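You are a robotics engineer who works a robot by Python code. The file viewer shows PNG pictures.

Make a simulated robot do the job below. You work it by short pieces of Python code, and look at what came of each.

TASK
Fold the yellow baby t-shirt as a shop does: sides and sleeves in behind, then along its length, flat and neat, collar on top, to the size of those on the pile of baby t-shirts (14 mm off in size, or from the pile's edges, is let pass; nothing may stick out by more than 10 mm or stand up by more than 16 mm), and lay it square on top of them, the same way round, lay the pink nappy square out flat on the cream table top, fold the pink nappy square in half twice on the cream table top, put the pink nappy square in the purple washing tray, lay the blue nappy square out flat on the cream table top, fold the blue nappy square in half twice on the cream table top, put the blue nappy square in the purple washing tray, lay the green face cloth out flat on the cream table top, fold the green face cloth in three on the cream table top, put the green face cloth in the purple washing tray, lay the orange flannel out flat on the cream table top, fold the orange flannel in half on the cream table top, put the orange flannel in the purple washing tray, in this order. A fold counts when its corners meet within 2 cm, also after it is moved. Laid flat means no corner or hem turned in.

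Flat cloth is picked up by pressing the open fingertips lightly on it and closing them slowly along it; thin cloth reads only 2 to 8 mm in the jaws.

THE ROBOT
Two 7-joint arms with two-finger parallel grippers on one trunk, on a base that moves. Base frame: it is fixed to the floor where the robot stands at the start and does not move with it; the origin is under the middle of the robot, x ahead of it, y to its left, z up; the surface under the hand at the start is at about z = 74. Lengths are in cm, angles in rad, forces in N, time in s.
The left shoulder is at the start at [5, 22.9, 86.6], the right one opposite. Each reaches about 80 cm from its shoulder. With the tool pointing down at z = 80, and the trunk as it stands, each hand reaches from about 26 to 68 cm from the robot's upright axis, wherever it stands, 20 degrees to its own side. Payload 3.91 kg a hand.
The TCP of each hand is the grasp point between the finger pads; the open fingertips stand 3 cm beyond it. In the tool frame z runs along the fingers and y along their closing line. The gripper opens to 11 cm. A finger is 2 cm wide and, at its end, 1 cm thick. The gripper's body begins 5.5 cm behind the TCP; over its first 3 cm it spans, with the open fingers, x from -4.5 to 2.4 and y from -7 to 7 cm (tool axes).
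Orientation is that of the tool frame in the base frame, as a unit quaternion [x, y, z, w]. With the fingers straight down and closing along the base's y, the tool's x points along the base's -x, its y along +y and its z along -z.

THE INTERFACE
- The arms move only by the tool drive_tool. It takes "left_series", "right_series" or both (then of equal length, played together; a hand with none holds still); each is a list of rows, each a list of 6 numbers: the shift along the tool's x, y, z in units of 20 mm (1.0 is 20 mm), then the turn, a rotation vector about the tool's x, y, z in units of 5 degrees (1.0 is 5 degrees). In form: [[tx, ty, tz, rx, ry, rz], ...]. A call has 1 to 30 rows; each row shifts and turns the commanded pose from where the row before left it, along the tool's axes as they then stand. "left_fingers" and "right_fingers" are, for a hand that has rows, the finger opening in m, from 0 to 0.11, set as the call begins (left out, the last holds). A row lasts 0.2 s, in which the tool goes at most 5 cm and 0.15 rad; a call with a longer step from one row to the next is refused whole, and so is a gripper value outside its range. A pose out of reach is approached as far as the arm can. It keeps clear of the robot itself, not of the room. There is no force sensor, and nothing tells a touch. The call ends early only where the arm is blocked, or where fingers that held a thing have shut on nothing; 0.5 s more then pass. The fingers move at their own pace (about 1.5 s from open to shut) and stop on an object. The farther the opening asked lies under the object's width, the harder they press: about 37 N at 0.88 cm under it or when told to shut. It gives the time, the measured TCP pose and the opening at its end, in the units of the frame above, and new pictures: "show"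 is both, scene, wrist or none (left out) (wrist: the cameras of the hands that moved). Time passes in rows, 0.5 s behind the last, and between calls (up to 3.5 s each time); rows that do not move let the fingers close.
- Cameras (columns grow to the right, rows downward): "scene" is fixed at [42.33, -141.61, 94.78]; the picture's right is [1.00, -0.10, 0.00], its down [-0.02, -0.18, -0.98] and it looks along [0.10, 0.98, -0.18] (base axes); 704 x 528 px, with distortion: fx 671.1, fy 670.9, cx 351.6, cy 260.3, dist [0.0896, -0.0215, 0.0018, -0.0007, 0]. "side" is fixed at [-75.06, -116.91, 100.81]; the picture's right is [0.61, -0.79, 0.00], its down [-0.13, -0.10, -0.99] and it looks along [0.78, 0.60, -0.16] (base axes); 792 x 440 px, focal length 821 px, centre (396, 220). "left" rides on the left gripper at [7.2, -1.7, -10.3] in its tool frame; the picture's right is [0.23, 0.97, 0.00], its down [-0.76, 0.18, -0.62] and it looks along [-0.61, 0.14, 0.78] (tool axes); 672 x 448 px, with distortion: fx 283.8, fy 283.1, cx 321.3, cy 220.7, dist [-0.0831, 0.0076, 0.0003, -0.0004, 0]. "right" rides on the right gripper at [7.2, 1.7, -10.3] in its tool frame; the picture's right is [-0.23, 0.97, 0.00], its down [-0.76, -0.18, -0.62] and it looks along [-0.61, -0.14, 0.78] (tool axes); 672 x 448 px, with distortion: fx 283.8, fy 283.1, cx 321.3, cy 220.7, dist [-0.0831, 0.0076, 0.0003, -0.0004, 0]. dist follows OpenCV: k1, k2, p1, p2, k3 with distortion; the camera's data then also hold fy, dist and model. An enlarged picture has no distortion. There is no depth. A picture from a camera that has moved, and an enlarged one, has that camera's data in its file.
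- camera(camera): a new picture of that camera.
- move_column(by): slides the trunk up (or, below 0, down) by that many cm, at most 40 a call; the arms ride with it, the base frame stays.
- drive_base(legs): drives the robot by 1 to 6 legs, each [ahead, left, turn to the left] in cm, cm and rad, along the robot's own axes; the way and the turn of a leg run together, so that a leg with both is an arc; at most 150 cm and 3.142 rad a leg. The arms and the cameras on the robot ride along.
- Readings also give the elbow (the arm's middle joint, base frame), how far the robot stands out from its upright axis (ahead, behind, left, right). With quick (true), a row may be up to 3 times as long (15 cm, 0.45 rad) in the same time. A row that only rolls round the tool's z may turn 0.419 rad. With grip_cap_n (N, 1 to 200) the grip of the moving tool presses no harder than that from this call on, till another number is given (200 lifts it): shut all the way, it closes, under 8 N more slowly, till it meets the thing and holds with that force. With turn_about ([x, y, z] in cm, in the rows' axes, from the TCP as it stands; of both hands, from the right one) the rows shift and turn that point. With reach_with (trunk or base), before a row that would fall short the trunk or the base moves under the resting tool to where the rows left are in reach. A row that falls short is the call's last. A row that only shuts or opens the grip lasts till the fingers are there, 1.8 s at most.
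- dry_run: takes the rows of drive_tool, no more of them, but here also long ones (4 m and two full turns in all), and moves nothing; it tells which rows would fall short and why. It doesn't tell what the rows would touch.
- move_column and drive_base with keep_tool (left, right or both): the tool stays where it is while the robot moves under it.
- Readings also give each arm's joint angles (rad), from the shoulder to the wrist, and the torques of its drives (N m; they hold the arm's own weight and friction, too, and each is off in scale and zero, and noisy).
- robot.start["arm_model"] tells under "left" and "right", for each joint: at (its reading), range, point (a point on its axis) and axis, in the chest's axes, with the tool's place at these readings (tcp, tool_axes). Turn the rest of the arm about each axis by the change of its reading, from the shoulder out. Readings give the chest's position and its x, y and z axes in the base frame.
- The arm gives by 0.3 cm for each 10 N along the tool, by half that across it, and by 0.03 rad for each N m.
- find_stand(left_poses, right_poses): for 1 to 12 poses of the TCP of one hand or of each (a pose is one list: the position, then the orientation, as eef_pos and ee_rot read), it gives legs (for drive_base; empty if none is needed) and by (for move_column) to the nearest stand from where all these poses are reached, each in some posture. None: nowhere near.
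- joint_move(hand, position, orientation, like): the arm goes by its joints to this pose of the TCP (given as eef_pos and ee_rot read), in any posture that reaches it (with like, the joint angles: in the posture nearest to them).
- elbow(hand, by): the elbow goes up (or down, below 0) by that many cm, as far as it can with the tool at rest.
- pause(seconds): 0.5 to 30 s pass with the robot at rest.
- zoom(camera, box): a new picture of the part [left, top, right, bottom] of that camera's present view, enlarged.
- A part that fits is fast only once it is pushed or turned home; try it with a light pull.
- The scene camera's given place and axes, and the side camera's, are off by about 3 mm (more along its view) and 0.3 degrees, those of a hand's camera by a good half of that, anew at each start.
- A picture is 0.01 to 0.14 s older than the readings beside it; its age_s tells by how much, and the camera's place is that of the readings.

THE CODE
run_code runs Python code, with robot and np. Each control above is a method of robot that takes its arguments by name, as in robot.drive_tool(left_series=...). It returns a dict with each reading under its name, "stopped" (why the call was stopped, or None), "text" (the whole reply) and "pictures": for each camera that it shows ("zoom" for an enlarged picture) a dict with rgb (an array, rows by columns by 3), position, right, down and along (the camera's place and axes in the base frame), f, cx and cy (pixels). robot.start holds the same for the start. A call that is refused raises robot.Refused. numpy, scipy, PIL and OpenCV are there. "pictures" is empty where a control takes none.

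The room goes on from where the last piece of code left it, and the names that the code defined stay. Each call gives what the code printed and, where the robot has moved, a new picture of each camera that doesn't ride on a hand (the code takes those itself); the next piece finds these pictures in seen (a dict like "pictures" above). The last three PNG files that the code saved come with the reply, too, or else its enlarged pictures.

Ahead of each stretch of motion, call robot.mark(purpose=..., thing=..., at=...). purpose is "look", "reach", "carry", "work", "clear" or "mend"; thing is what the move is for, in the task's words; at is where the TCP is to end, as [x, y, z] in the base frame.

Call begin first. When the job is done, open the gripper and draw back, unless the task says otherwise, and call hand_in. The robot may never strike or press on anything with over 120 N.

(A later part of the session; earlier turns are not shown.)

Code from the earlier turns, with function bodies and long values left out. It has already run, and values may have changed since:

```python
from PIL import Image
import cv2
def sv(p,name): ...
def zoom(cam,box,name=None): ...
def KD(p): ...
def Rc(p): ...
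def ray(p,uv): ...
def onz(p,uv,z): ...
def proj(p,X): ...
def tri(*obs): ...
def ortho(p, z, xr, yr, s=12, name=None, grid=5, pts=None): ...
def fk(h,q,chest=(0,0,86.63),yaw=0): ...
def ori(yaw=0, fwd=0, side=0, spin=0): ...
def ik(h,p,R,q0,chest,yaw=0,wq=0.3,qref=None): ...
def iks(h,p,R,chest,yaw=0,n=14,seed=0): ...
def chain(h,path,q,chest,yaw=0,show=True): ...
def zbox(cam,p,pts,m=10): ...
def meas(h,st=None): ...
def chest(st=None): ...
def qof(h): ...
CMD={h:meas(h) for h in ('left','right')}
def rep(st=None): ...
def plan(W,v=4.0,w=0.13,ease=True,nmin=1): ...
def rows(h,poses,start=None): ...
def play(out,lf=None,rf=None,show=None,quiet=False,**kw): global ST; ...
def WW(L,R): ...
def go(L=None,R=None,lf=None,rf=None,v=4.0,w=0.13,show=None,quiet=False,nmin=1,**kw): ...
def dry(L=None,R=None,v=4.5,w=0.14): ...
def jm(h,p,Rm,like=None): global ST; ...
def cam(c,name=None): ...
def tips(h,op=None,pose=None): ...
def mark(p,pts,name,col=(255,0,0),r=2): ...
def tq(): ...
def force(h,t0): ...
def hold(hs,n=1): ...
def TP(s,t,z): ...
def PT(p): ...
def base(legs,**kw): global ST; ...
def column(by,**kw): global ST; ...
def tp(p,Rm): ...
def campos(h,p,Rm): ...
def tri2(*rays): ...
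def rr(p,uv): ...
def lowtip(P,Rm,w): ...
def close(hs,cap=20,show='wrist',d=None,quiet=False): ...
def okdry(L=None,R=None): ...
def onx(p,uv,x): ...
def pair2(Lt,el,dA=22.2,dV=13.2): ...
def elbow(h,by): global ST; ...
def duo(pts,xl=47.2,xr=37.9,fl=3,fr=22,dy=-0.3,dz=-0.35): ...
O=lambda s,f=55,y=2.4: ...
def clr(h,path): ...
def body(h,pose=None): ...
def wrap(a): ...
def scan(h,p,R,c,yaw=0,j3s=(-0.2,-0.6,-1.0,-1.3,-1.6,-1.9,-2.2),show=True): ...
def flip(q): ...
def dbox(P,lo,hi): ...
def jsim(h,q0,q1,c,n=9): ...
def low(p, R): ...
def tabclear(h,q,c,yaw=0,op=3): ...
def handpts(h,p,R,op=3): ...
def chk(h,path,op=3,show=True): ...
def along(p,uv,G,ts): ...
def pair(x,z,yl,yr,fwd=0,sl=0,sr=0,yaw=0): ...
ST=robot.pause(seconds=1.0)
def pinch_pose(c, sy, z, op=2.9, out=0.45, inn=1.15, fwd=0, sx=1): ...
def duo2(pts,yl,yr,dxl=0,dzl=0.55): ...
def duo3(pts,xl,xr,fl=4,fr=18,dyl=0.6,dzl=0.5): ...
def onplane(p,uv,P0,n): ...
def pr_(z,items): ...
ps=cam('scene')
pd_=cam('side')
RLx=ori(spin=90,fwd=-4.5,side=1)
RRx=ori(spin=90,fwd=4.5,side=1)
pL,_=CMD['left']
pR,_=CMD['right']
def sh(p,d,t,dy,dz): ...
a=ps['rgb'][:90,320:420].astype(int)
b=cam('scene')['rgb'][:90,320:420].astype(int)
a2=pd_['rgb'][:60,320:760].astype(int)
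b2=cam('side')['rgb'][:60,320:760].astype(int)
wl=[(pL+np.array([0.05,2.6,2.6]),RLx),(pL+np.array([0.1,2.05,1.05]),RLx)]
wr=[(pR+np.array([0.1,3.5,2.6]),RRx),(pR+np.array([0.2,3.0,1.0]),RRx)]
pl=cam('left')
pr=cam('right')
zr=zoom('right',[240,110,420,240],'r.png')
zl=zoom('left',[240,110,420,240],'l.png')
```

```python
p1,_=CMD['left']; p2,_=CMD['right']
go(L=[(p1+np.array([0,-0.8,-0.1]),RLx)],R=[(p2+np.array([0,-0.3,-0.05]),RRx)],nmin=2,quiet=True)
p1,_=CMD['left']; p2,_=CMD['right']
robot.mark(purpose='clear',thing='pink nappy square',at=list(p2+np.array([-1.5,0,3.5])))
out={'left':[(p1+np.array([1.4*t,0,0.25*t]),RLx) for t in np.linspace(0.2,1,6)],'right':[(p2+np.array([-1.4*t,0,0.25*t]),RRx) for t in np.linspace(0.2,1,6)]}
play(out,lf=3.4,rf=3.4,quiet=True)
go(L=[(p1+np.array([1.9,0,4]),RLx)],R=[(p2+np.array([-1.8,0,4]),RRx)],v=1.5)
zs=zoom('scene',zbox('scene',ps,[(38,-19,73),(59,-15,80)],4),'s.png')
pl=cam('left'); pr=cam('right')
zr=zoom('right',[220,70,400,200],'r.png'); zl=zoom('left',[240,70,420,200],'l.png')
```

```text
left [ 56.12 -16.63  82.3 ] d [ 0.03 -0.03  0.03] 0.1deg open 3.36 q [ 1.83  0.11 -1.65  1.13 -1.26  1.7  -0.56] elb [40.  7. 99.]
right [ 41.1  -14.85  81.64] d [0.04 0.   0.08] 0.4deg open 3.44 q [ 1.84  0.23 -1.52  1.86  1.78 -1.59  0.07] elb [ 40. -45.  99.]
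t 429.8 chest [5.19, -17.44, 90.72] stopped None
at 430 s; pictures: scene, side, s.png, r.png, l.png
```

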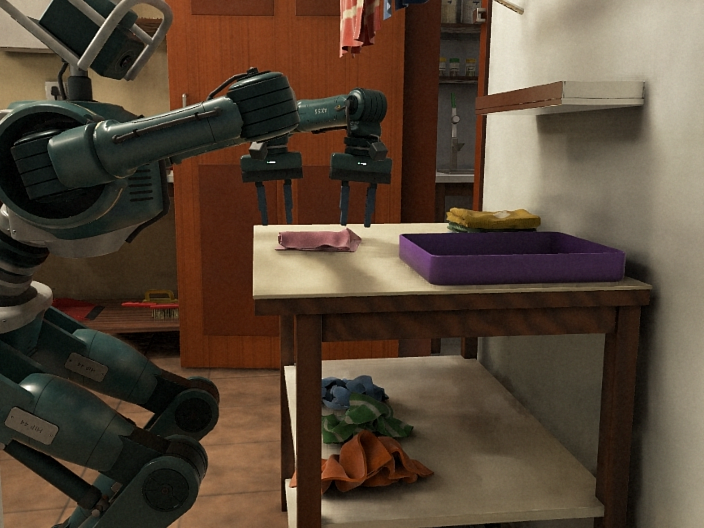

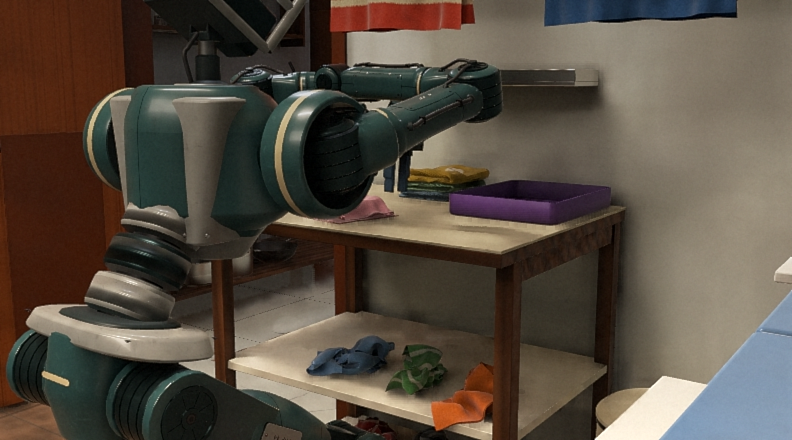

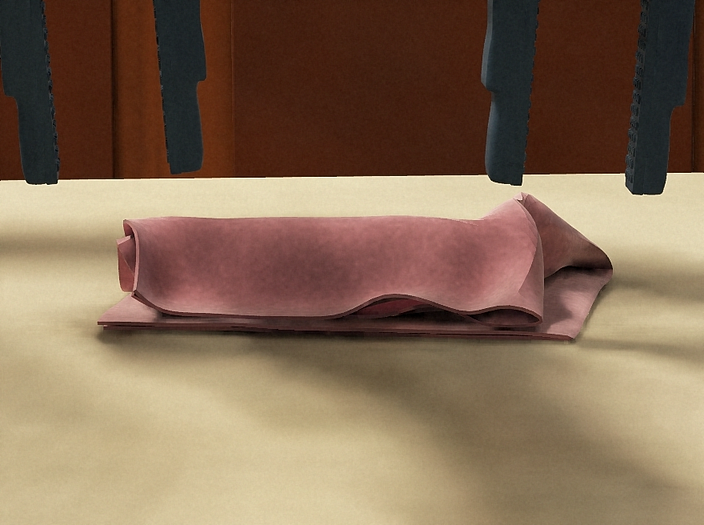

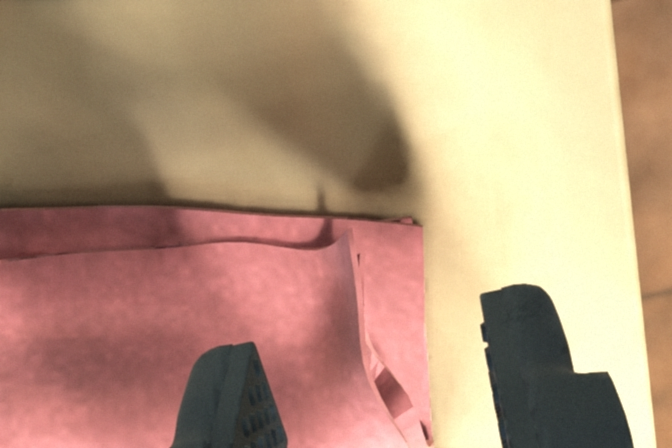

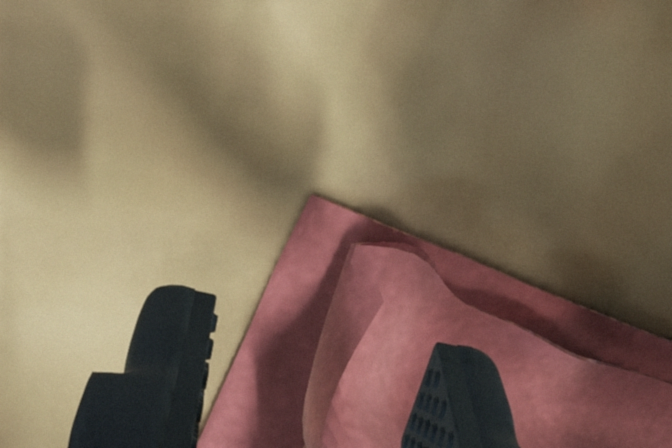

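```python
pr_(zr,[('A',(410,218),73.9),('B',(423,226),74.1),('D',(352,229),75.0)])
pr_(zl,[('far',(313,194),74.75),('up',(352,243),75.2)])
zd=zoom('side',zbox('side',pd_,[(38,-20,73),(59,0,78),(38,0,73),(59,-20,78)],4),'d.png')
zr2=zoom('right',[130,100,380,290],'r.png'); zl2=zoom('left',[230,100,520,300],'l.png')
```

```text
A [ 40.94 -15.22  73.9 ]
B [ 40.7  -15.09  74.1 ]
D [ 41.9  -15.68  75.  ]
far [ 55.63 -17.61  74.75]
up [ 54.73 -16.99  75.2 ]
at 430 s; pictures: d.png, r.png, l.png
```

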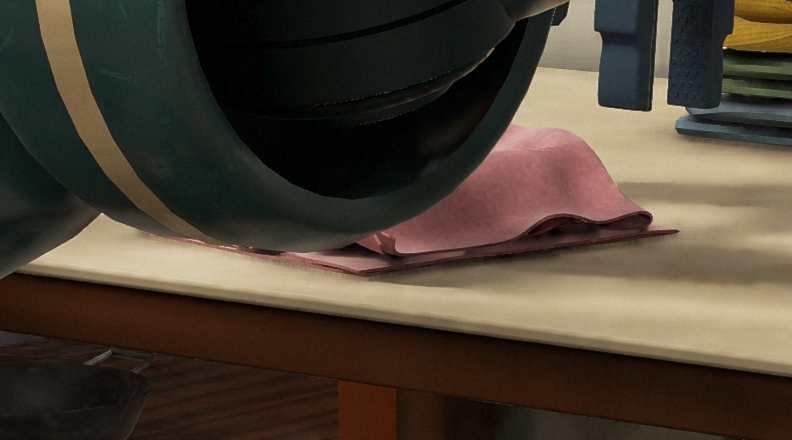

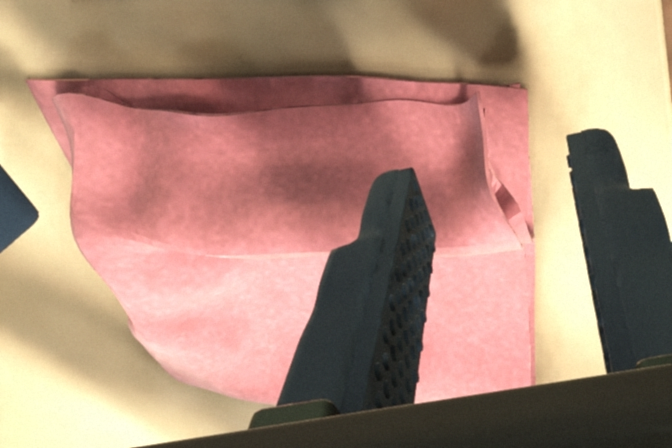

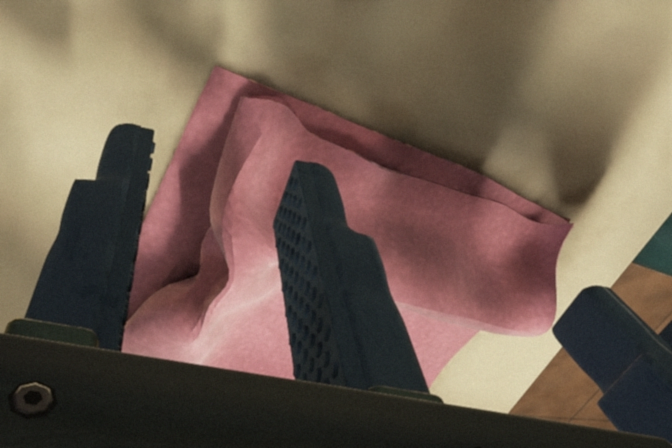

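```python
for zz in (76.2,76.6,77.0): print(zz,onz(zr2,(290,254),zz).round(1),onz(zr2,(480,250),zz).round(1),'loop',onz(zr2,(420,403),zz-0.5).round(1))
for yy in (-10,-12): 
    d=ray(zs,(330,217))[0]; o=np.array(zs['position']); print(o+d*(yy-o[1])/d[1])
pr_(zr2,[('hem',(400,101),74.45),('hem',(300,108),74.45),('hem',(200,113),74.9),('hem',(110,104),74.6),('tip',(56,94),74.6),('lowfar',(27,79),74.1)])
RRpin=ori(spin=90,side=25,yaw=-9); RLs=ori(spin=90,side=-15,yaw=-9)
wr=[low((47.6,-15.2,76.5),RRpin),low((47.6,-15.0,74.2),RRpin)]
wl=[low((52,-6.5,80.0),RLs),low((48.8,-6.5,78.0),RLs)]
clr('right',wr); clr('left',wl)
```

```text
76.2 [ 49.  -12.1  76.2] [ 42.9 -11.2  76.2] loop [47.3 -3.7 75.7]
76.6 [ 48.7 -12.4  76.6] [ 42.8 -11.5  76.6] loop [47.1 -4.2 76.1]
77.0 [ 48.4 -12.6  77. ] [ 42.7 -11.8  77. ] loop [46.9 -4.7 76.5]
[ 47.83908344 -10.          76.98879082]
[ 47.75536513 -12.          77.25915339]
hem [ 44.36 -15.62  74.45]
hem [ 47.39 -16.01  74.45]
hem [ 50.2  -16.62  74.9 ]
hem [ 53.01 -17.33  74.6 ]
tip [ 54.47 -17.95  74.6 ]
lowfar [ 55.52 -18.42  74.1 ]
[ 1.66  0.47 -1.47  1.84  1.69 -1.25 -0.03] elb [ 39. -52.  93.] wrist [ 46.3 -23.5  96.9] cam [ 44.2 -26.   85.9]
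[ 1.62  0.47 -1.5   1.85  1.65 -1.21 -0.03] elb [ 39. -52.  92.] wrist [ 46.3 -23.3  94.6] cam [ 44.2 -25.8  83.6]
[ 1.89  0.63 -1.67  1.63 -1.13  1.45 -0.74] elb [35. 22. 99.] wrist [ 52.7  -1.8 101.5] cam [ 53.  -11.2  95. ]
[ 1.89  0.69 -1.7   1.8  -1.15  1.38 -0.65] elb [34. 24. 98.] wrist [49.5 -1.8 99.5] cam [ 49.8 -11.2  93. ]
at 430 s; pictures: none, as the robot has not moved
```

```python
wr=[low((47.6,-15.9,77.2),RRpin),low((47.6,-15.5,74.15),RRpin)]
wl=[low((51.0,-8.5,80.0),RLs),low((49.0,-6.6,78.2),RLs)]
if okdry(L=wl,R=wr):
    robot.mark(purpose='work',thing='pink nappy square',at=list(wr[-1][0]))
    go(L=wl,R=wr,lf=6.0,rf=8.4,v=[3,1.5],quiet=True)
    go(L=[low((49.0,-6.5,74.95),RLs)],R=[CMD['right']],rf=9.5,v=1.3,quiet=True)
    go(L=[low((49.4,-3.9,74.95),RLs)],v=0.7)
zs=zoom('scene',zbox('scene',ps,[(38,-19,73),(59,-15,80)],4),'s.png')
pl=cam('left','l.png'); pr=cam('right','r.png')
```

```text
left [ 54.18 -12.2   83.06] d [ 5.21 -5.41  1.7 ] 11.0deg open 5.96 q [ 1.83  0.36 -1.61  1.4  -1.23  1.6  -0.56] elb [39. 15. 98.]
right [ 43.95 -14.97  81.38] d [-3.59  0.89  4.09] 15.0deg open 8.37 q [ 1.75  0.35 -1.47  1.86  1.71 -1.46 -0.01] elb [ 40. -49.  96.]
t 431.0 chest [5.19, -17.4, 90.87] stopped stopped in row 4 (left hand): the arm was blocked; the commanded pose is now the measured one
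clock: 431.0
left_eef_pos: [54.18, -12.2, 83.06]
left_ee_rot: [-0.692, 0.719, -0.02, -0.061]
left_opening: 5.96
left_joint angles: [1.834, 0.36, -1.606, 1.405, -1.229, 1.599, -0.555]
left_joint torques: [17.79, -0.05, 8.76, -0.93, 0.44, -0.42, 0.01]
left_elbow: [38.69, 14.77, 98.5]
right_eef_pos: [43.95, -14.97, 81.38]
right_ee_rot: [-0.696, 0.709, 0.051, 0.101]
right_opening: 8.37
right_joint angles: [1.749, 0.347, -1.47, 1.862, 1.71, -1.461, -0.01]
right_joint torques: [11.33, 0.28, 6.91, -1.27, 0.0, 0.65, -0.08]
right_elbow: [39.7, -48.69, 96.3]
left joints allow a turn about the tool's z of: [2.443, -4.014]
right joints allow a turn about the tool's z of: [3.665, -2.967]
trunk travel left (down, up): [-12.9, 37.4]
robot x, y, heading: [5.53, -17.64, 0.009]
stands out: [55.0, 30.0, 38.0, 37.0]
chest position: [5.19, -17.4, 90.87]
chest axes: [[1.0, 0.0072, -0.0001], [-0.0072, 1.0, -0.
Traceback (most recent call last):
  File "code202", line 5, in <module>
    go(L=wl,R=wr,lf=6.0,rf=8.4,v=[3,1.5],quiet=True)
    ~~^^^^^^^^^^^^^^^^^^^^^^^^^^^^^^^^^^^^^^^^^^^^^^
  File "code11", line 66, in go
    play(plan(WW(L,R),v,w,nmin=nmin),lf,rf,show,quiet,**kw)
    ~~~~^^^^^^^^^^^^^^^^^^^^^^^^^^^^^^^^^^^^^^^^^^^^^^^^^^^
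  File "code11", line 58, in play
    raise RuntimeError('stopped: %s %s'%(ST['stopped'],far))
RuntimeError: stopped: stopped in row 4 (left hand): the arm was blocked; the commanded pose is now the measured one ['left', 'right']
at 431 s; pictures: scene, side
```

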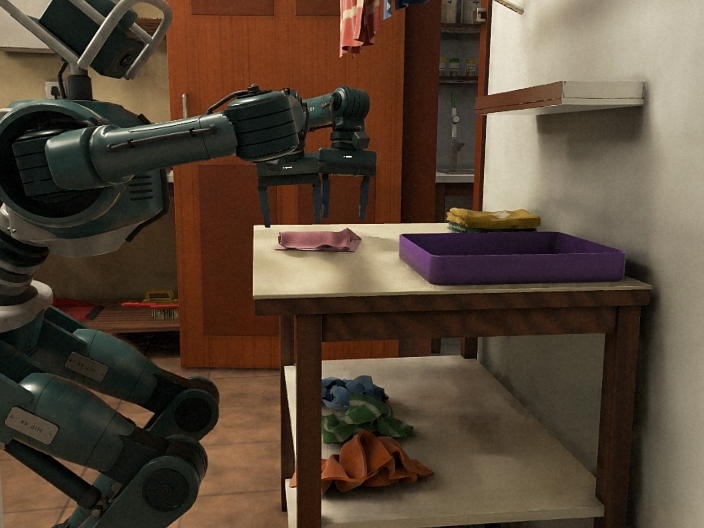

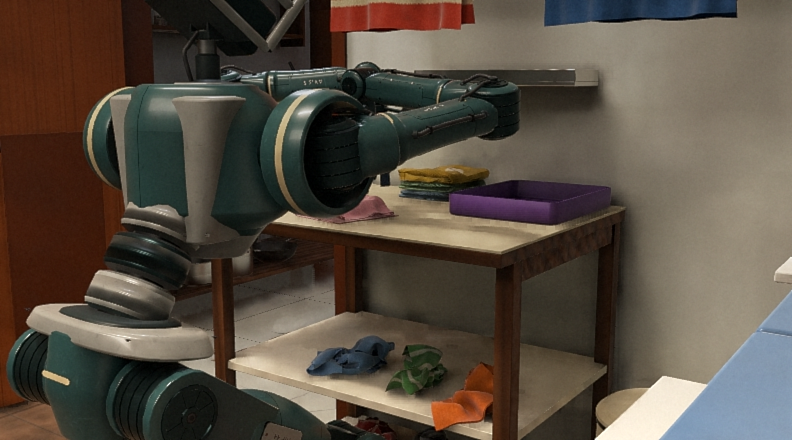

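```python
from scipy.spatial import cKDTree
def _box(x,y,z,s=1.0):
    g=np.meshgrid(*[np.linspace(a,b,max(2,int(np.ceil((b-a)/s))+1)) for a,b in (x,y,z)]); return np.c_[g[0].ravel(),g[1].ravel(),g[2].ravel()]
def handpts(h,op):
    P=[_box((-4.5,2.4),(-6.3,6.3),(-8.5,-5.5)),_box((-4.5,3.5),(-5.8,5.8),(-13,-8.5))]
    for s in (-1,1):
        a,b=sorted((s*op/2,s*(op/2+1.3))); P.append(_box((-1,1),(a,b),(-5.5,3)))
    cy=-1.7 if h=='left' else 1.7
    P.append(_box((3.5,9.0),(cy-2.2,cy+2.2),(-12.3,-8.8)))
    th=np.linspace(0,2*np.pi,24,endpoint=False)
    for zz in np.arange(-23,-12.9,1.0): P.append(np.c_[4.6*np.cos(th),4.6*np.sin(th),np.full(24,zz)])
    return np.vstack(P)
def boxd(P,lo,hi): 
    d=np.maximum(np.maximum(np.array(lo)-P,P-np.array(hi)),0); return np.linalg.norm(d,axis=1).min()
OBST={'washing1':((53.7,-34,111),(60,1,160)),'washing2':((53.7,-81,111),(60,-49,160)),'shelf':((82,-42,99.5),(100,-2.3,104)),'pile':((77,-17.6,74),(93,1.4,82))}
def safe(L=None,R=None,lf=None,rf=None,v=4.0,w=0.13,verbose=True):
    out=plan(WW(L,R),v,w); N=len(next(iter(out.values())))
    ops={'left':max(lf or 0,ST['left_opening']),'right':max(rf or 0,ST['right_opening'])}
    HP={h:handpts(h,ops[h]) for h in ops}; hh=[]; ob={k:99 for k in OBST}
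    for i in range(N):
        W={}
        for h in ops:
            p,Rm=out[h][i] if h in out else CMD[h]; W[h]=p+HP[h]@Rm.T
            for k in OBST: ob[k]=min(ob[k],boxd(W[h],*OBST[k]))
        hh.append(cKDTree(W['left']).query(W['right'])[0].min())
    if verbose: print('hand-hand',np.round(hh,1),{k:round(x,1) for k,x in ob.items() if x<6})
    return min(hh),min(ob.values())
wr=[low((43.6,-15.4,78.3),ori(spin=90,side=22,yaw=-6)),low((46.5,-15.8,77.4),RRpin),low((47.6,-15.5,74.15),RRpin)]
wl=[low((54.3,-6.0,80.3),ori(spin=90,side=-13,yaw=-6)),low((50.5,-5.8,79.5),RLs),low((49.0,-6.4,78.2),RLs)]
print(safe(L=wl,R=wr,lf=6,rf=8.4,v=[3,3,1.5]))
print(safe(L=wl+[low((49.0,-6.5,74.95),RLs)],R=wr+[wr[-1]],lf=6,rf=8.4,v=[3,3,1.5,1.3]))
pl=cam('left','l.png'); pr=cam('right','r.png')
```

```text
hand-hand [1.2 4.3 4.6 4.8 4.7 4.6 4.5] {'washing1': np.float64(4.1)}
(np.float64(1.189505942268223), np.float64(4.109879106718424))
hand-hand [1.1 4.3 4.7 4.8 4.8 4.7 4.4 3.9 3.3 3. ] {'washing1': np.float64(4.1)}
(np.float64(1.1015921104627653), np.float64(4.11330014394342))
at 431 s; pictures: l.png, r.png
```

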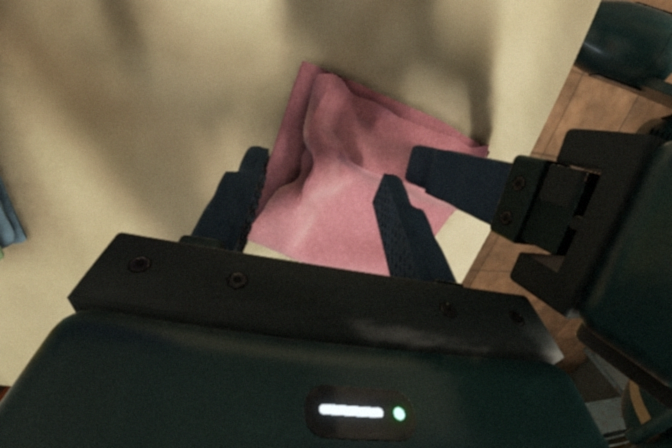

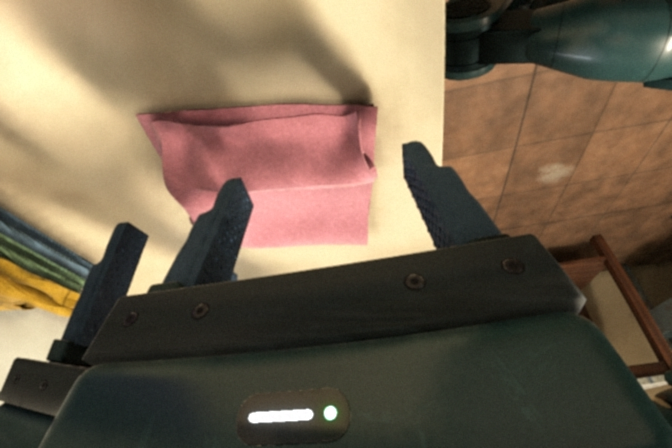

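```python
if okdry(L=wl,R=wr):
    robot.mark(purpose='work',thing='pink nappy square',at=list(wr[-1][0]))
    go(L=wl,R=wr,v=[3,3,1.5],quiet=True)
    go(L=[low((49.0,-6.5,74.95),RLs)],R=[CMD['right']],rf=9.5,v=1.3,quiet=True)
    go(L=[low((49.4,-3.9,74.95),RLs)],v=0.7)
zs=zoom('scene',zbox('scene',ps,[(38,-19,73),(59,-15,80)],4),'s.png')
pl=cam('left','l.png'); pr=cam('right','r.png')
```

```text
left [49.37 -4.23 78.08] d [-0.   -0.14 -0.03] 0.4deg open 5.96 q [ 1.72  0.76 -1.59  1.82 -1.28  1.42 -0.68] elb [33. 26. 95.]
right [ 47.48 -15.8   77.28] d [-0.06  0.06 -0.01] 0.4deg open 9.46 q [ 1.59  0.48 -1.48  1.86  1.63 -1.23 -0.03] elb [ 39. -53.  92.]
t 435.5 chest [5.19, -17.42, 90.97] stopped None
at 436 s; pictures: scene, side, s.png, l.png, r.png
```

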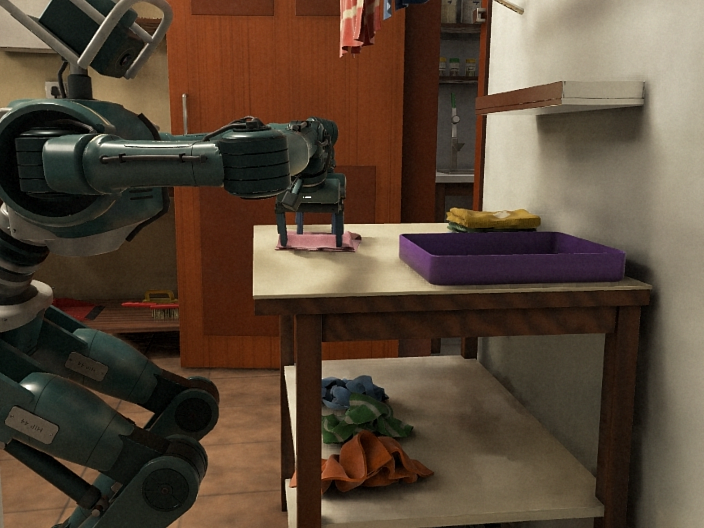

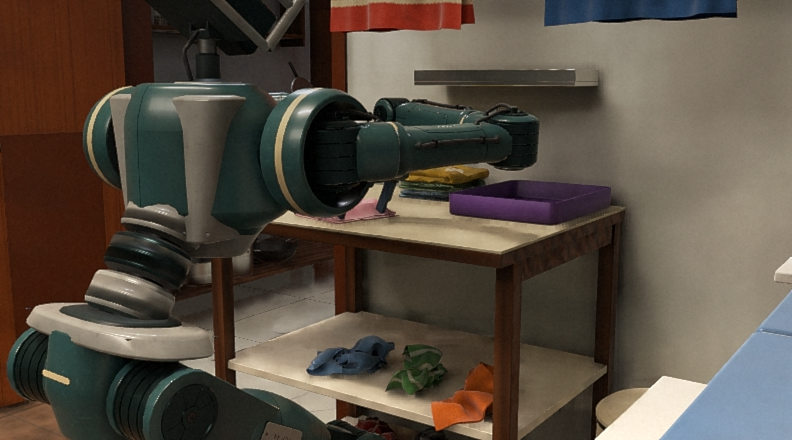

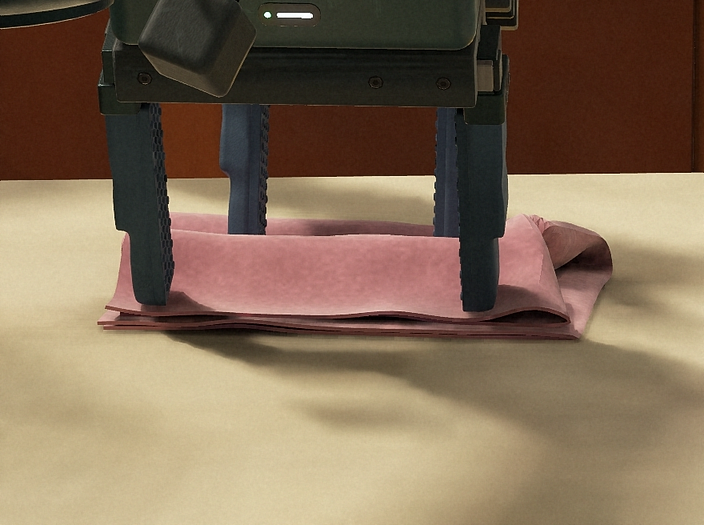

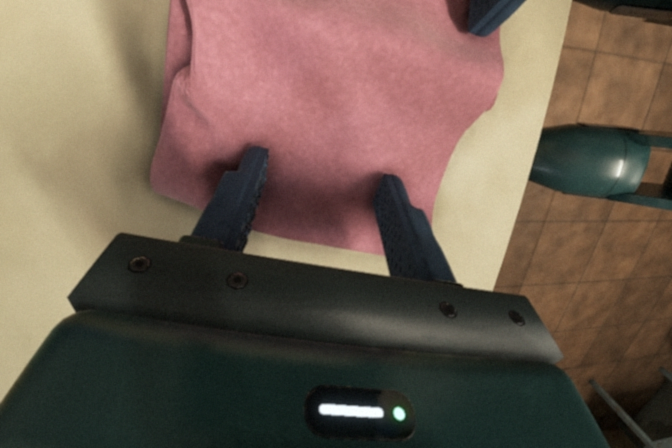

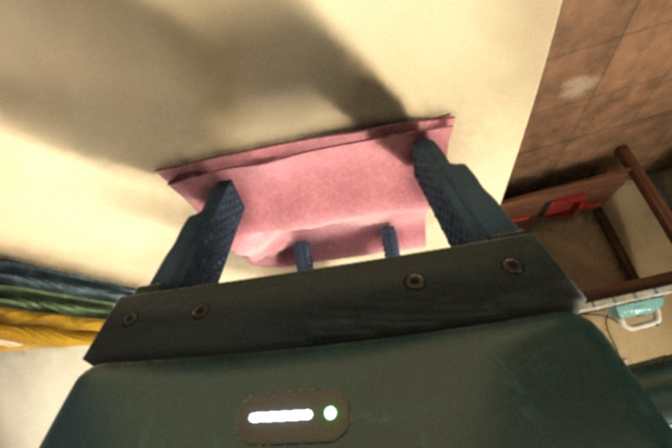

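```python
print(onz(pl,(380,253),75.6),onz(pl,(153,190),75.8),onz(pl,(260,232),75.6))
print(onz(pl,(500,95),76.8),onz(pl,(460,140),75.3))
ortho(pl,75.5,(38,60),(-20,4),s=24,name='o2.png',grid=2)
zd=zoom('side',zbox('side',pd_,[(38,-20,73),(59,0,78),(38,0,73),(59,-20,78)],4),'d.png')
zr=zoom('right',[370,90,490,270],'r.png')
```

```text
[45.50301796 -0.50736105 75.6       ] [57.96331113 -3.94870023 75.8       ] [52.50213902 -1.6394685  75.6       ]
[41.47316933 -9.62794331 76.8       ] [42.08886075 -7.29581171 75.3       ]
at 436 s; pictures: o2.png, d.png, r.png
```

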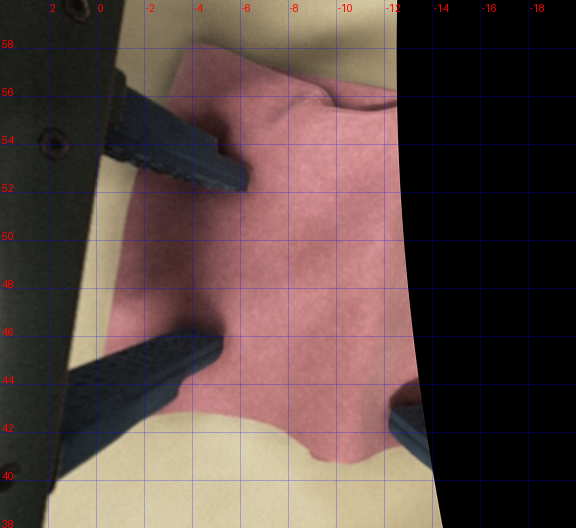

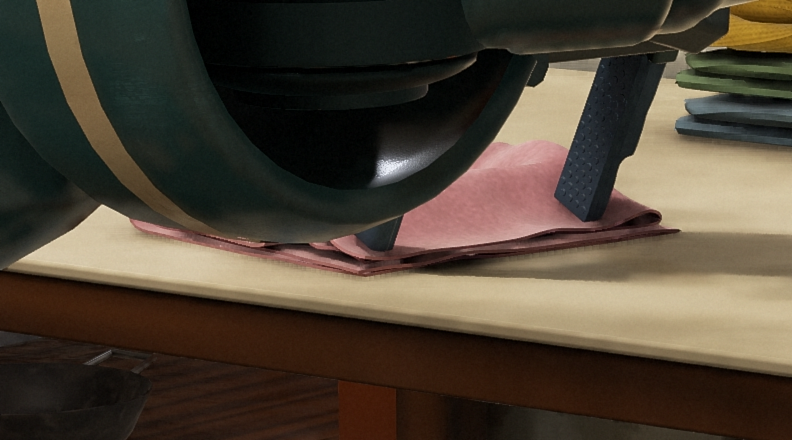

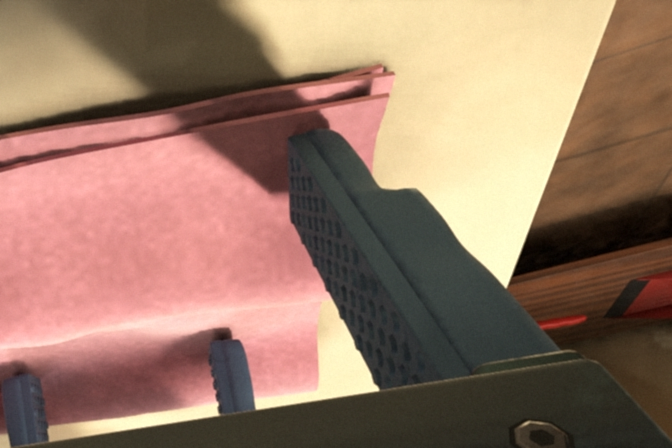

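```python
go(L=[low((49.4,-3.9,74.7),RLs),low((49.6,-2.6,74.7),RLs)],R=[low((47.6,-15.5,73.98),RRpin)]*2,v=[0.3,0.5])
zs=zoom('scene',zbox('scene',ps,[(38,-19,73),(59,-15,80)],4),'s.png')
pl=cam('left','l.png'); pr=cam('right'); zr=zoom('right',[370,90,490,270],'r.png')
```

```text
left [49.59 -2.95 77.91] d [ 0.02 -0.16  0.05] 0.2deg open 5.96 q [ 1.72  0.79 -1.59  1.81 -1.28  1.43 -0.72] elb [33. 26. 94.]
right [ 47.45 -15.79  77.2 ] d [-0.09  0.07  0.08] 0.4deg open 9.46 q [ 1.59  0.48 -1.48  1.86  1.63 -1.23 -0.03] elb [ 39. -53.  92.]
t 437.0 chest [5.17, -17.43, 90.97] stopped None
at 437 s; pictures: scene, side, s.png, l.png, r.png
```

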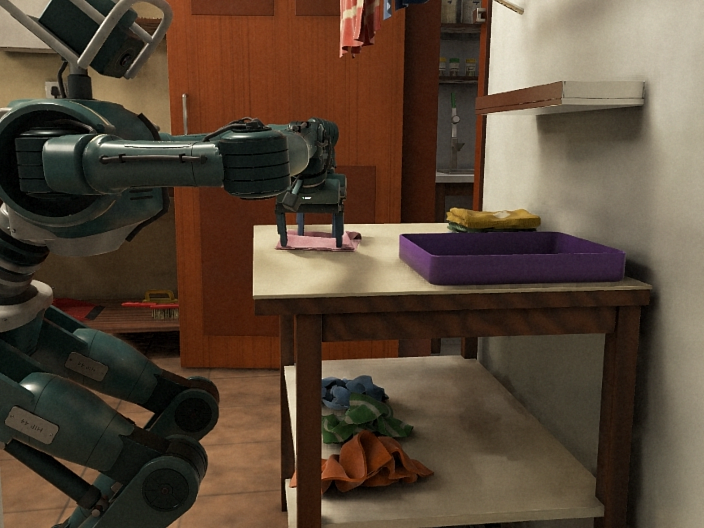

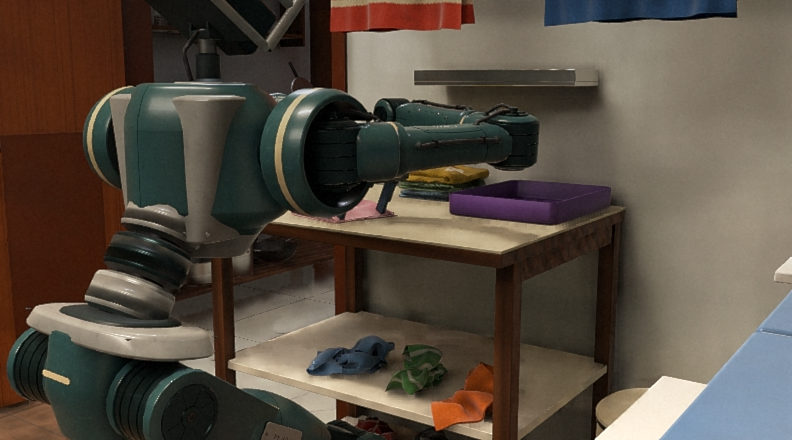

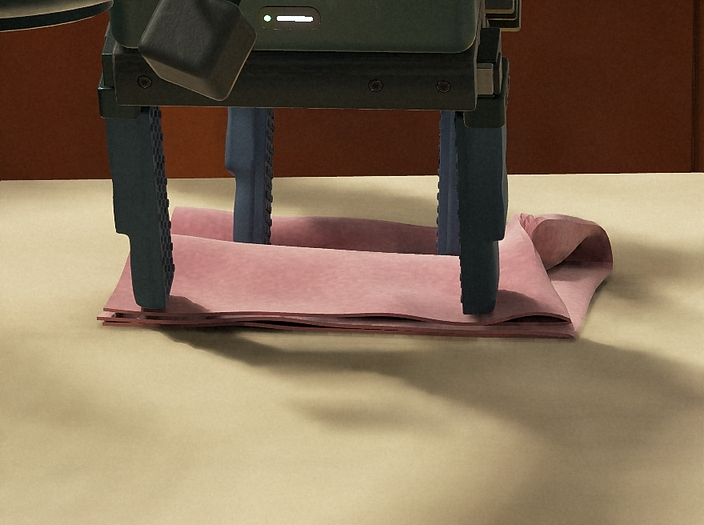

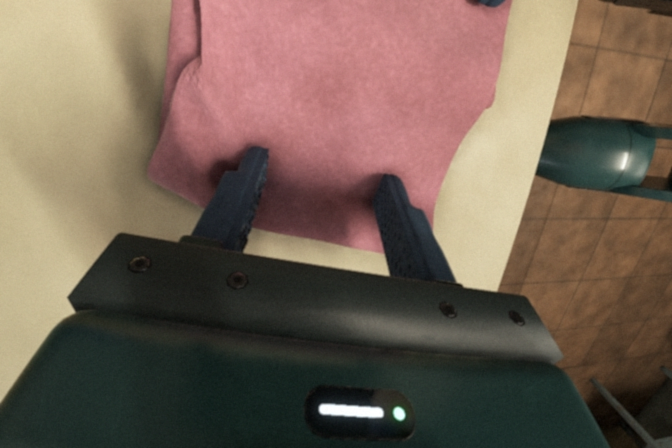

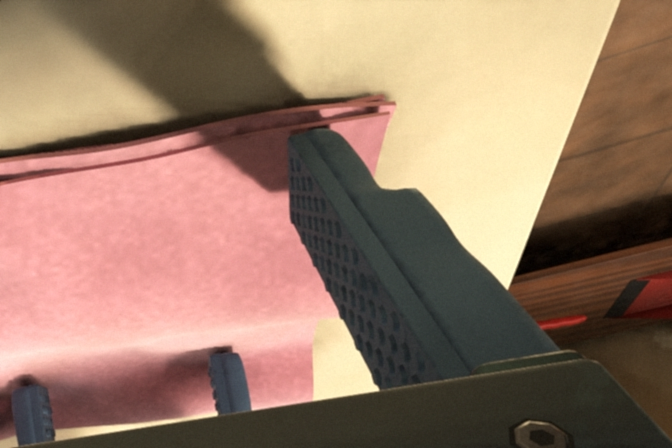

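```python
RRc=ori(spin=0,side=-7,yaw=-12)
wl=[low((49.6,-2.3,77.5),RLs),tp((45,9,82),ori(spin=90,side=-20,yaw=-5)),tp((38,14,85),ori(spin=90,side=-25)),tp((36,15,86),ori(spin=90,side=-28))]
wr=[low((47.6,-15.6,76.8),RRpin),tp((47.8,-14.5,79.0),ori(spin=70,side=16,yaw=-10)),tp((48.5,-9,80.2),ori(spin=35,side=4,yaw=-11)),tp((49.5,-4,80.0),RRc)]
print(safe(L=wl,R=wr,v=[1.5,4,4,4])); clr('right',wr[-1:])
if okdry(L=wl,R=wr) and min(safe(L=wl,R=wr,v=[1.5,4,4,4],verbose=False))>2:
    robot.mark(purpose='clear',thing='pink nappy square',at=list(wr[-1][0]))
    go(L=wl[:1],R=wr[:1],v=1.5,quiet=True)
    robot.mark(purpose='reach',thing='pink nappy square',at=list(wr[-1][0]))
    go(L=wl[1:],R=wr[1:],rf=4.2)
zs=zoom('scene',zbox('scene',ps,[(38,-19,73),(59,-15,80)],4),'s.png')
pl=cam('left'); pr=cam('right','r.png')
ortho(pr,74.8,(36,62),(-22,6),s=22,name='o1.png',grid=2)
```

```text
hand-hand [ 6.6  6.7  7.4  9.8 12.8 15.5 16.3 16.3 16.2 16.1 16.1 16.2 15.6 14.6
 13.7 13.  11.8 11.1] {'washing1': np.float64(4.8)}
(np.float64(6.579156527981584), np.float64(4.794836761057549))
[ 1.92 -0.31 -1.72  0.9   1.97 -1.7   1.41] elb [ 37. -29. 101.] wrist [ 50.1  -1.4 101.8] cam [43.1  0.7 93. ]
left [35.92 16.25 88.69] d [-0.08 -0.16  0.04] 0.2deg open 5.96 q [ 1.9   1.57 -1.38  2.03 -0.9   1.75 -0.92] elb [12. 36. 92.]
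right [49.48 -3.62 82.91] d [-0.1   0.02 -0.07] 0.3deg open 4.17 q [ 1.89 -0.31 -1.66  0.9   1.91 -1.74  1.42] elb [ 38. -29. 100.]
t 441.2 chest [5.18, -17.41, 90.88] stopped None
at 441 s; pictures: scene, side, s.png, r.png, o1.png
```

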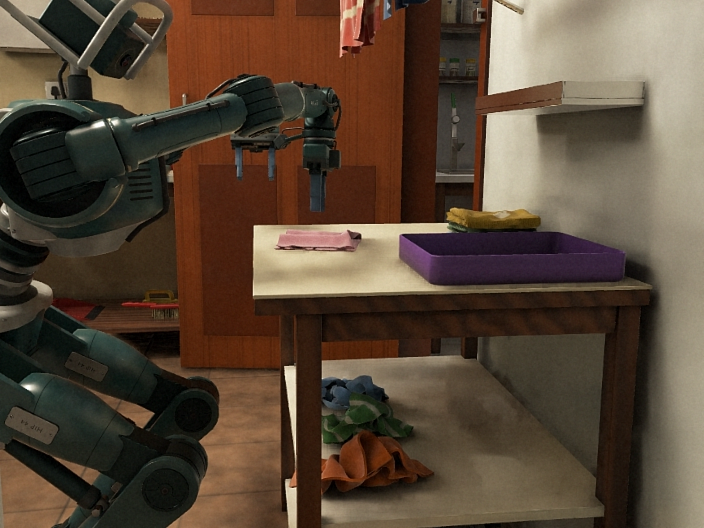

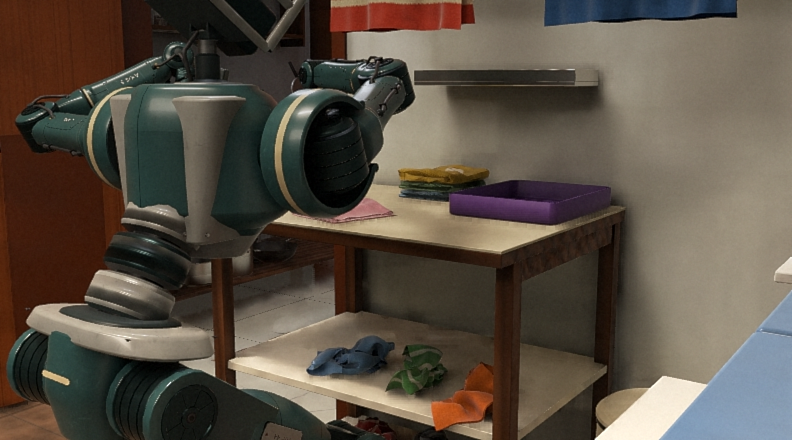

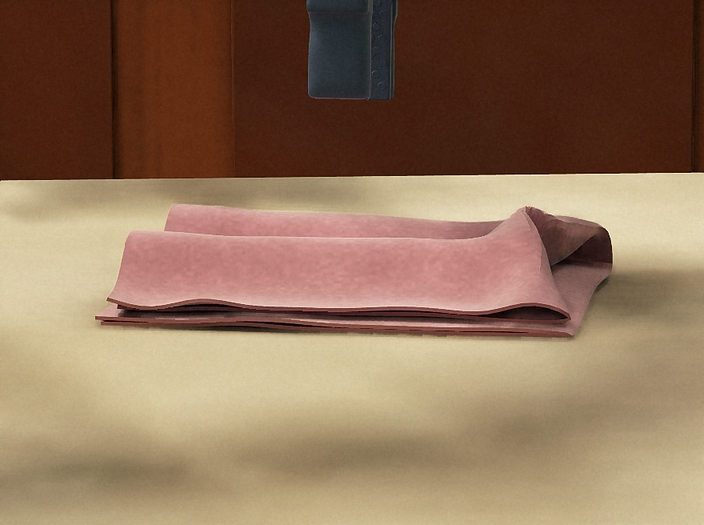

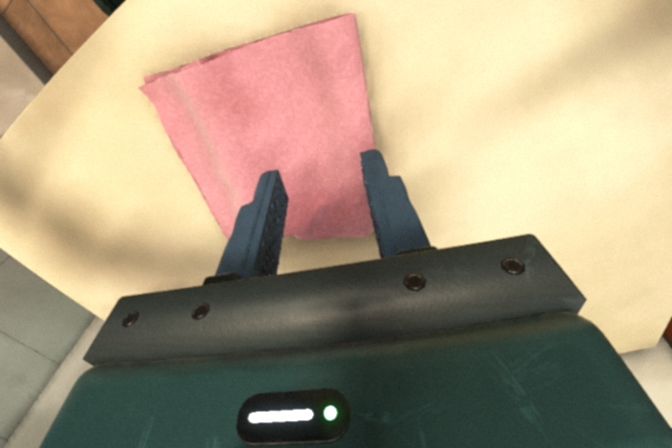

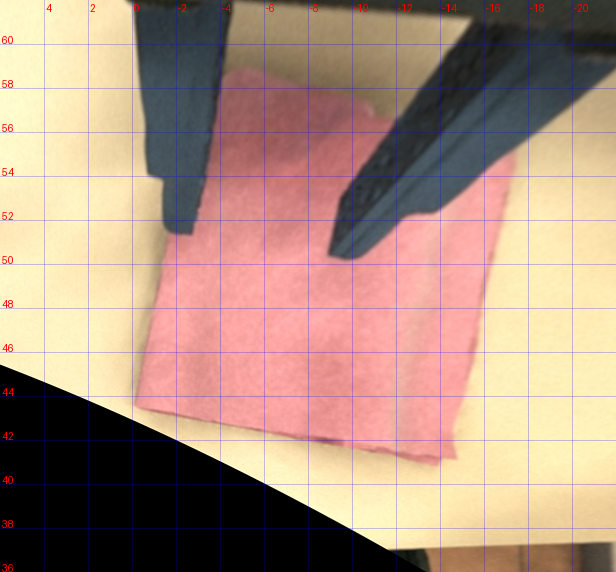

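```python
zr=zoom('right',[120,55,200,115],'r.png')
RRc=ori(spin=0,side=-8,yaw=-11.5)
robot.mark(purpose='reach',thing='pink nappy square',at=list(tp((50.2,-3.25,73.8),RRc)[0]))
go(R=[tp((50.2,-3.2,76.8),RRc),tp((50.2,-3.25,73.8),RRc)],v=[2,1.0])
zs=zoom('scene',zbox('scene',ps,[(38,-19,73),(59,-15,80)],4),'s.png')
zr2=zoom('right',[220,100,440,260],'r2.png')
```

```text
left [35.89 16.22 88.69] d [-0.11 -0.19  0.04] 0.4deg open 5.96 q [ 1.9   1.57 -1.38  2.03 -0.9   1.75 -0.92] elb [12. 36. 92.]
right [50.18 -2.79 77.06] d [-0.1   0.05  0.29] 0.4deg open 4.12 q [ 1.78 -0.35 -1.72  0.87  1.83 -1.67  1.4 ] elb [ 38. -28.  96.]
t 442.8 chest [5.14, -17.42, 90.9] stopped None
at 443 s; pictures: scene, side, r.png, s.png, r2.png
```

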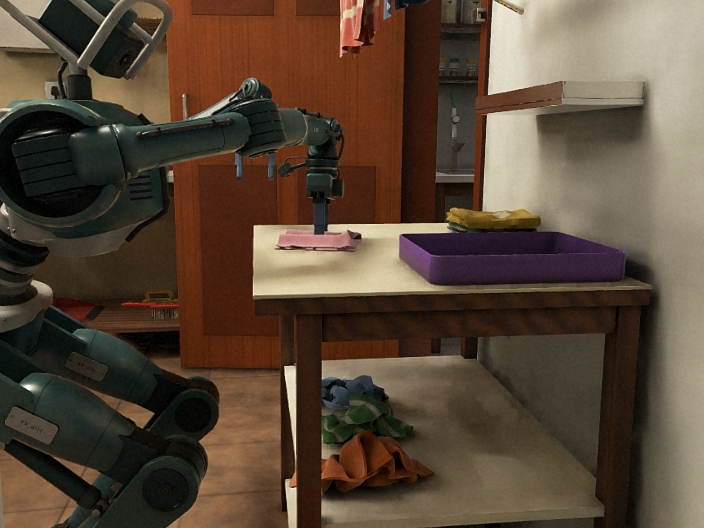

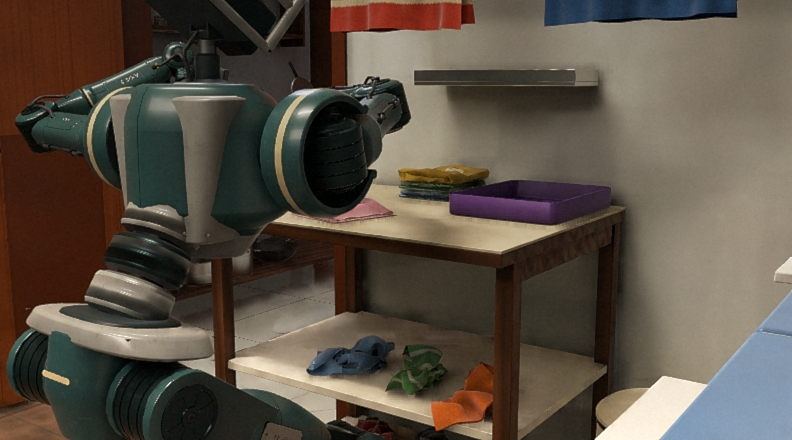

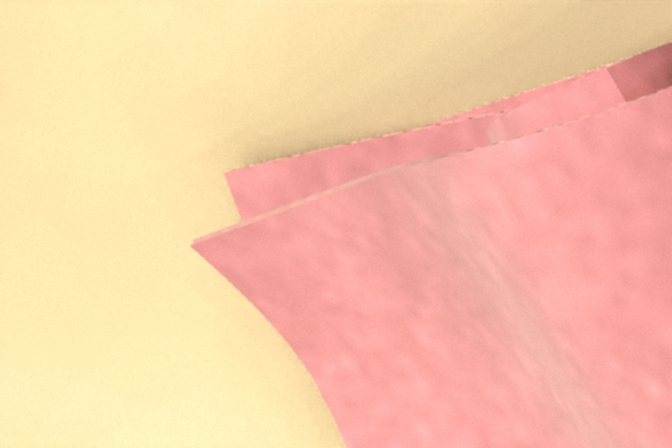

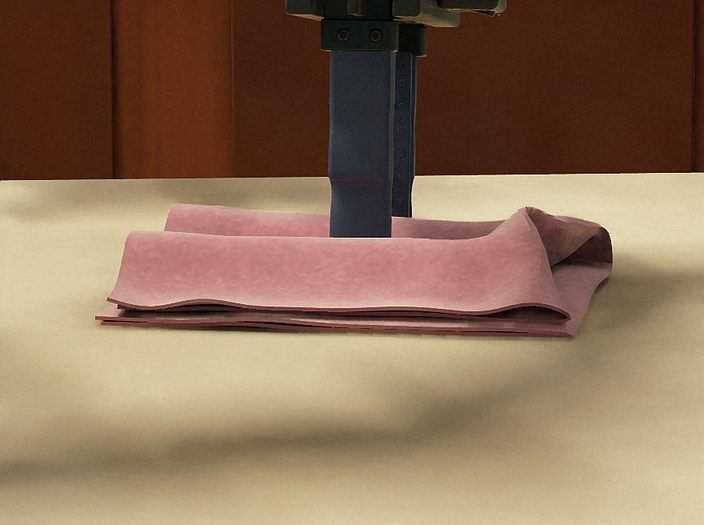

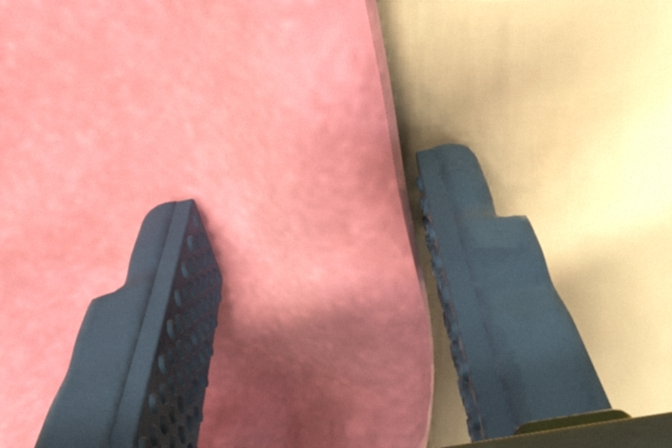

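```python
close(['right'],cap=25,d={'right':(-0.16,-0.8,0.1)},show=None)
zs=zoom('scene',zbox('scene',ps,[(38,-19,73),(59,-15,80)],4),'s.png')
pr=cam('right','r.png'); pl=cam('left'); 
zl=zoom('left',zbox('left',pl,[(42,2,74),(58,-3,78),(41,-15,74),(56,-18,77)],10),'l.png')
```

```text
left [35.91 16.25 88.67] d [-0.09 -0.16  0.02] 0.3deg open 5.96 q [ 1.9   1.57 -1.38  2.03 -0.9   1.75 -0.92] elb [12. 36. 92.]
right [50.03 -3.47 76.98] d [-0.09  0.17  0.11] 0.4deg open 1.23 q [ 1.78 -0.33 -1.72  0.91  1.83 -1.67  1.42] elb [ 38. -28.  97.]
t 444.7 chest [5.16, -17.4, 90.88] stopped None
at 445 s; pictures: scene, side, s.png, r.png, l.png
```

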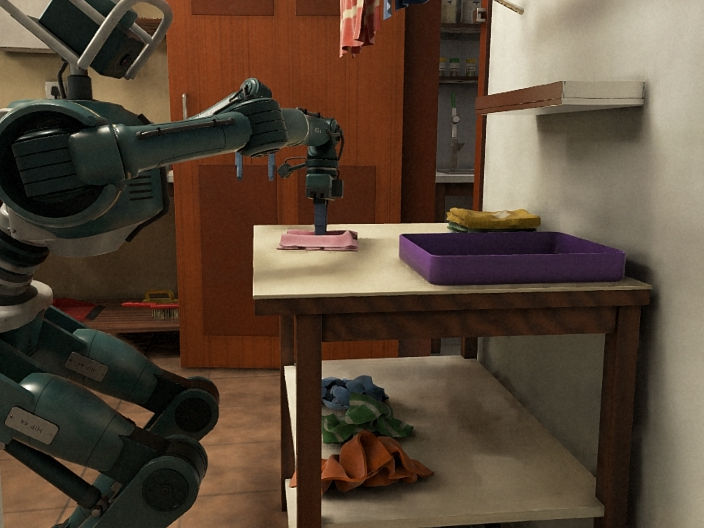

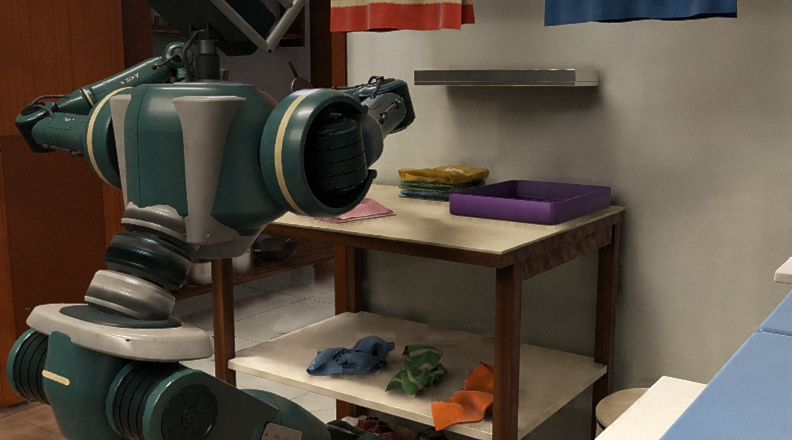

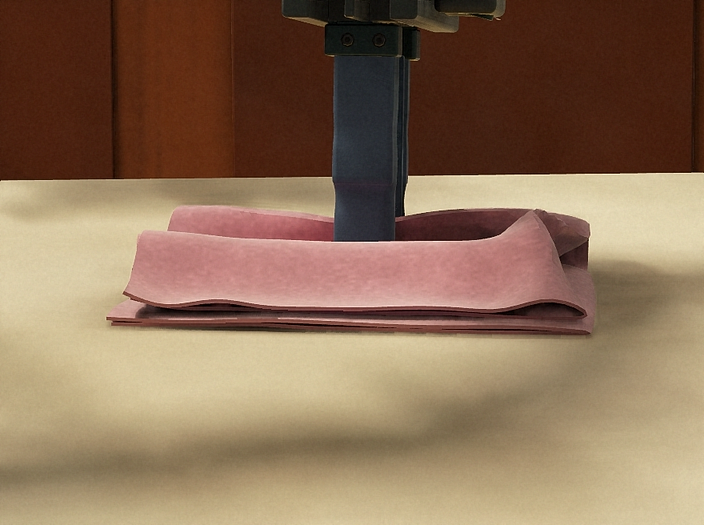

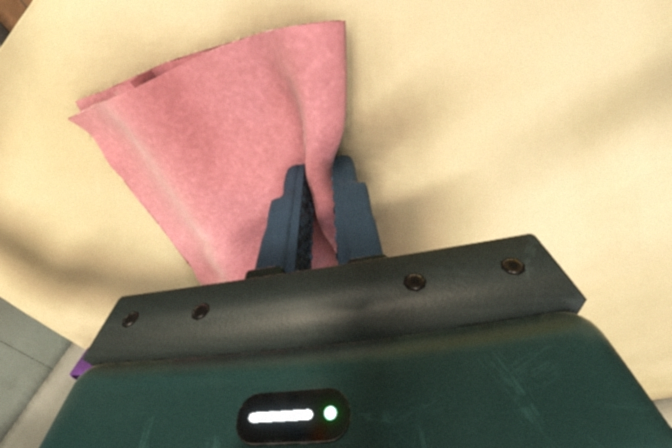

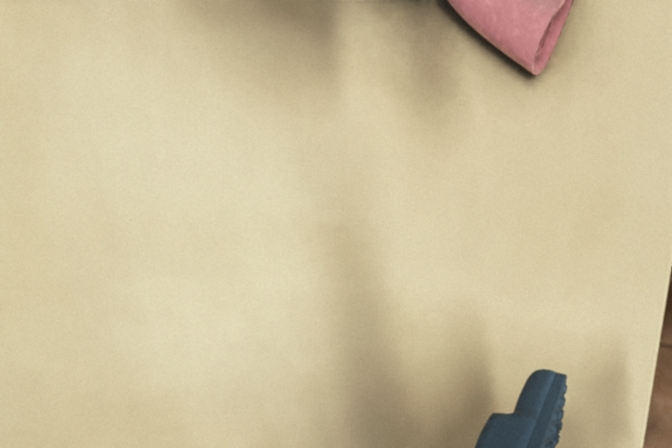

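```python
p,Rm=CMD['right']
play({'right':[(p+np.array([0,0,0.22]),Rm)]*2},rf=0,grip_cap_n=35)
zr=zoom('right',[240,100,420,280],'r.png')
```

```text
left [35.92 16.25 88.68] d [-0.08 -0.16  0.03] 0.3deg open 5.96 q [ 1.9   1.57 -1.38  2.03 -0.9   1.75 -0.92] elb [12. 36. 92.]
right [50.05 -3.49 77.14] d [-0.07  0.15  0.05] 0.4deg open 0.95 q [ 1.78 -0.33 -1.71  0.9   1.83 -1.68  1.42] elb [ 38. -28.  97.]
t 445.7 chest [5.17, -17.4, 90.88] stopped None
at 446 s; pictures: scene, side, r.png
```

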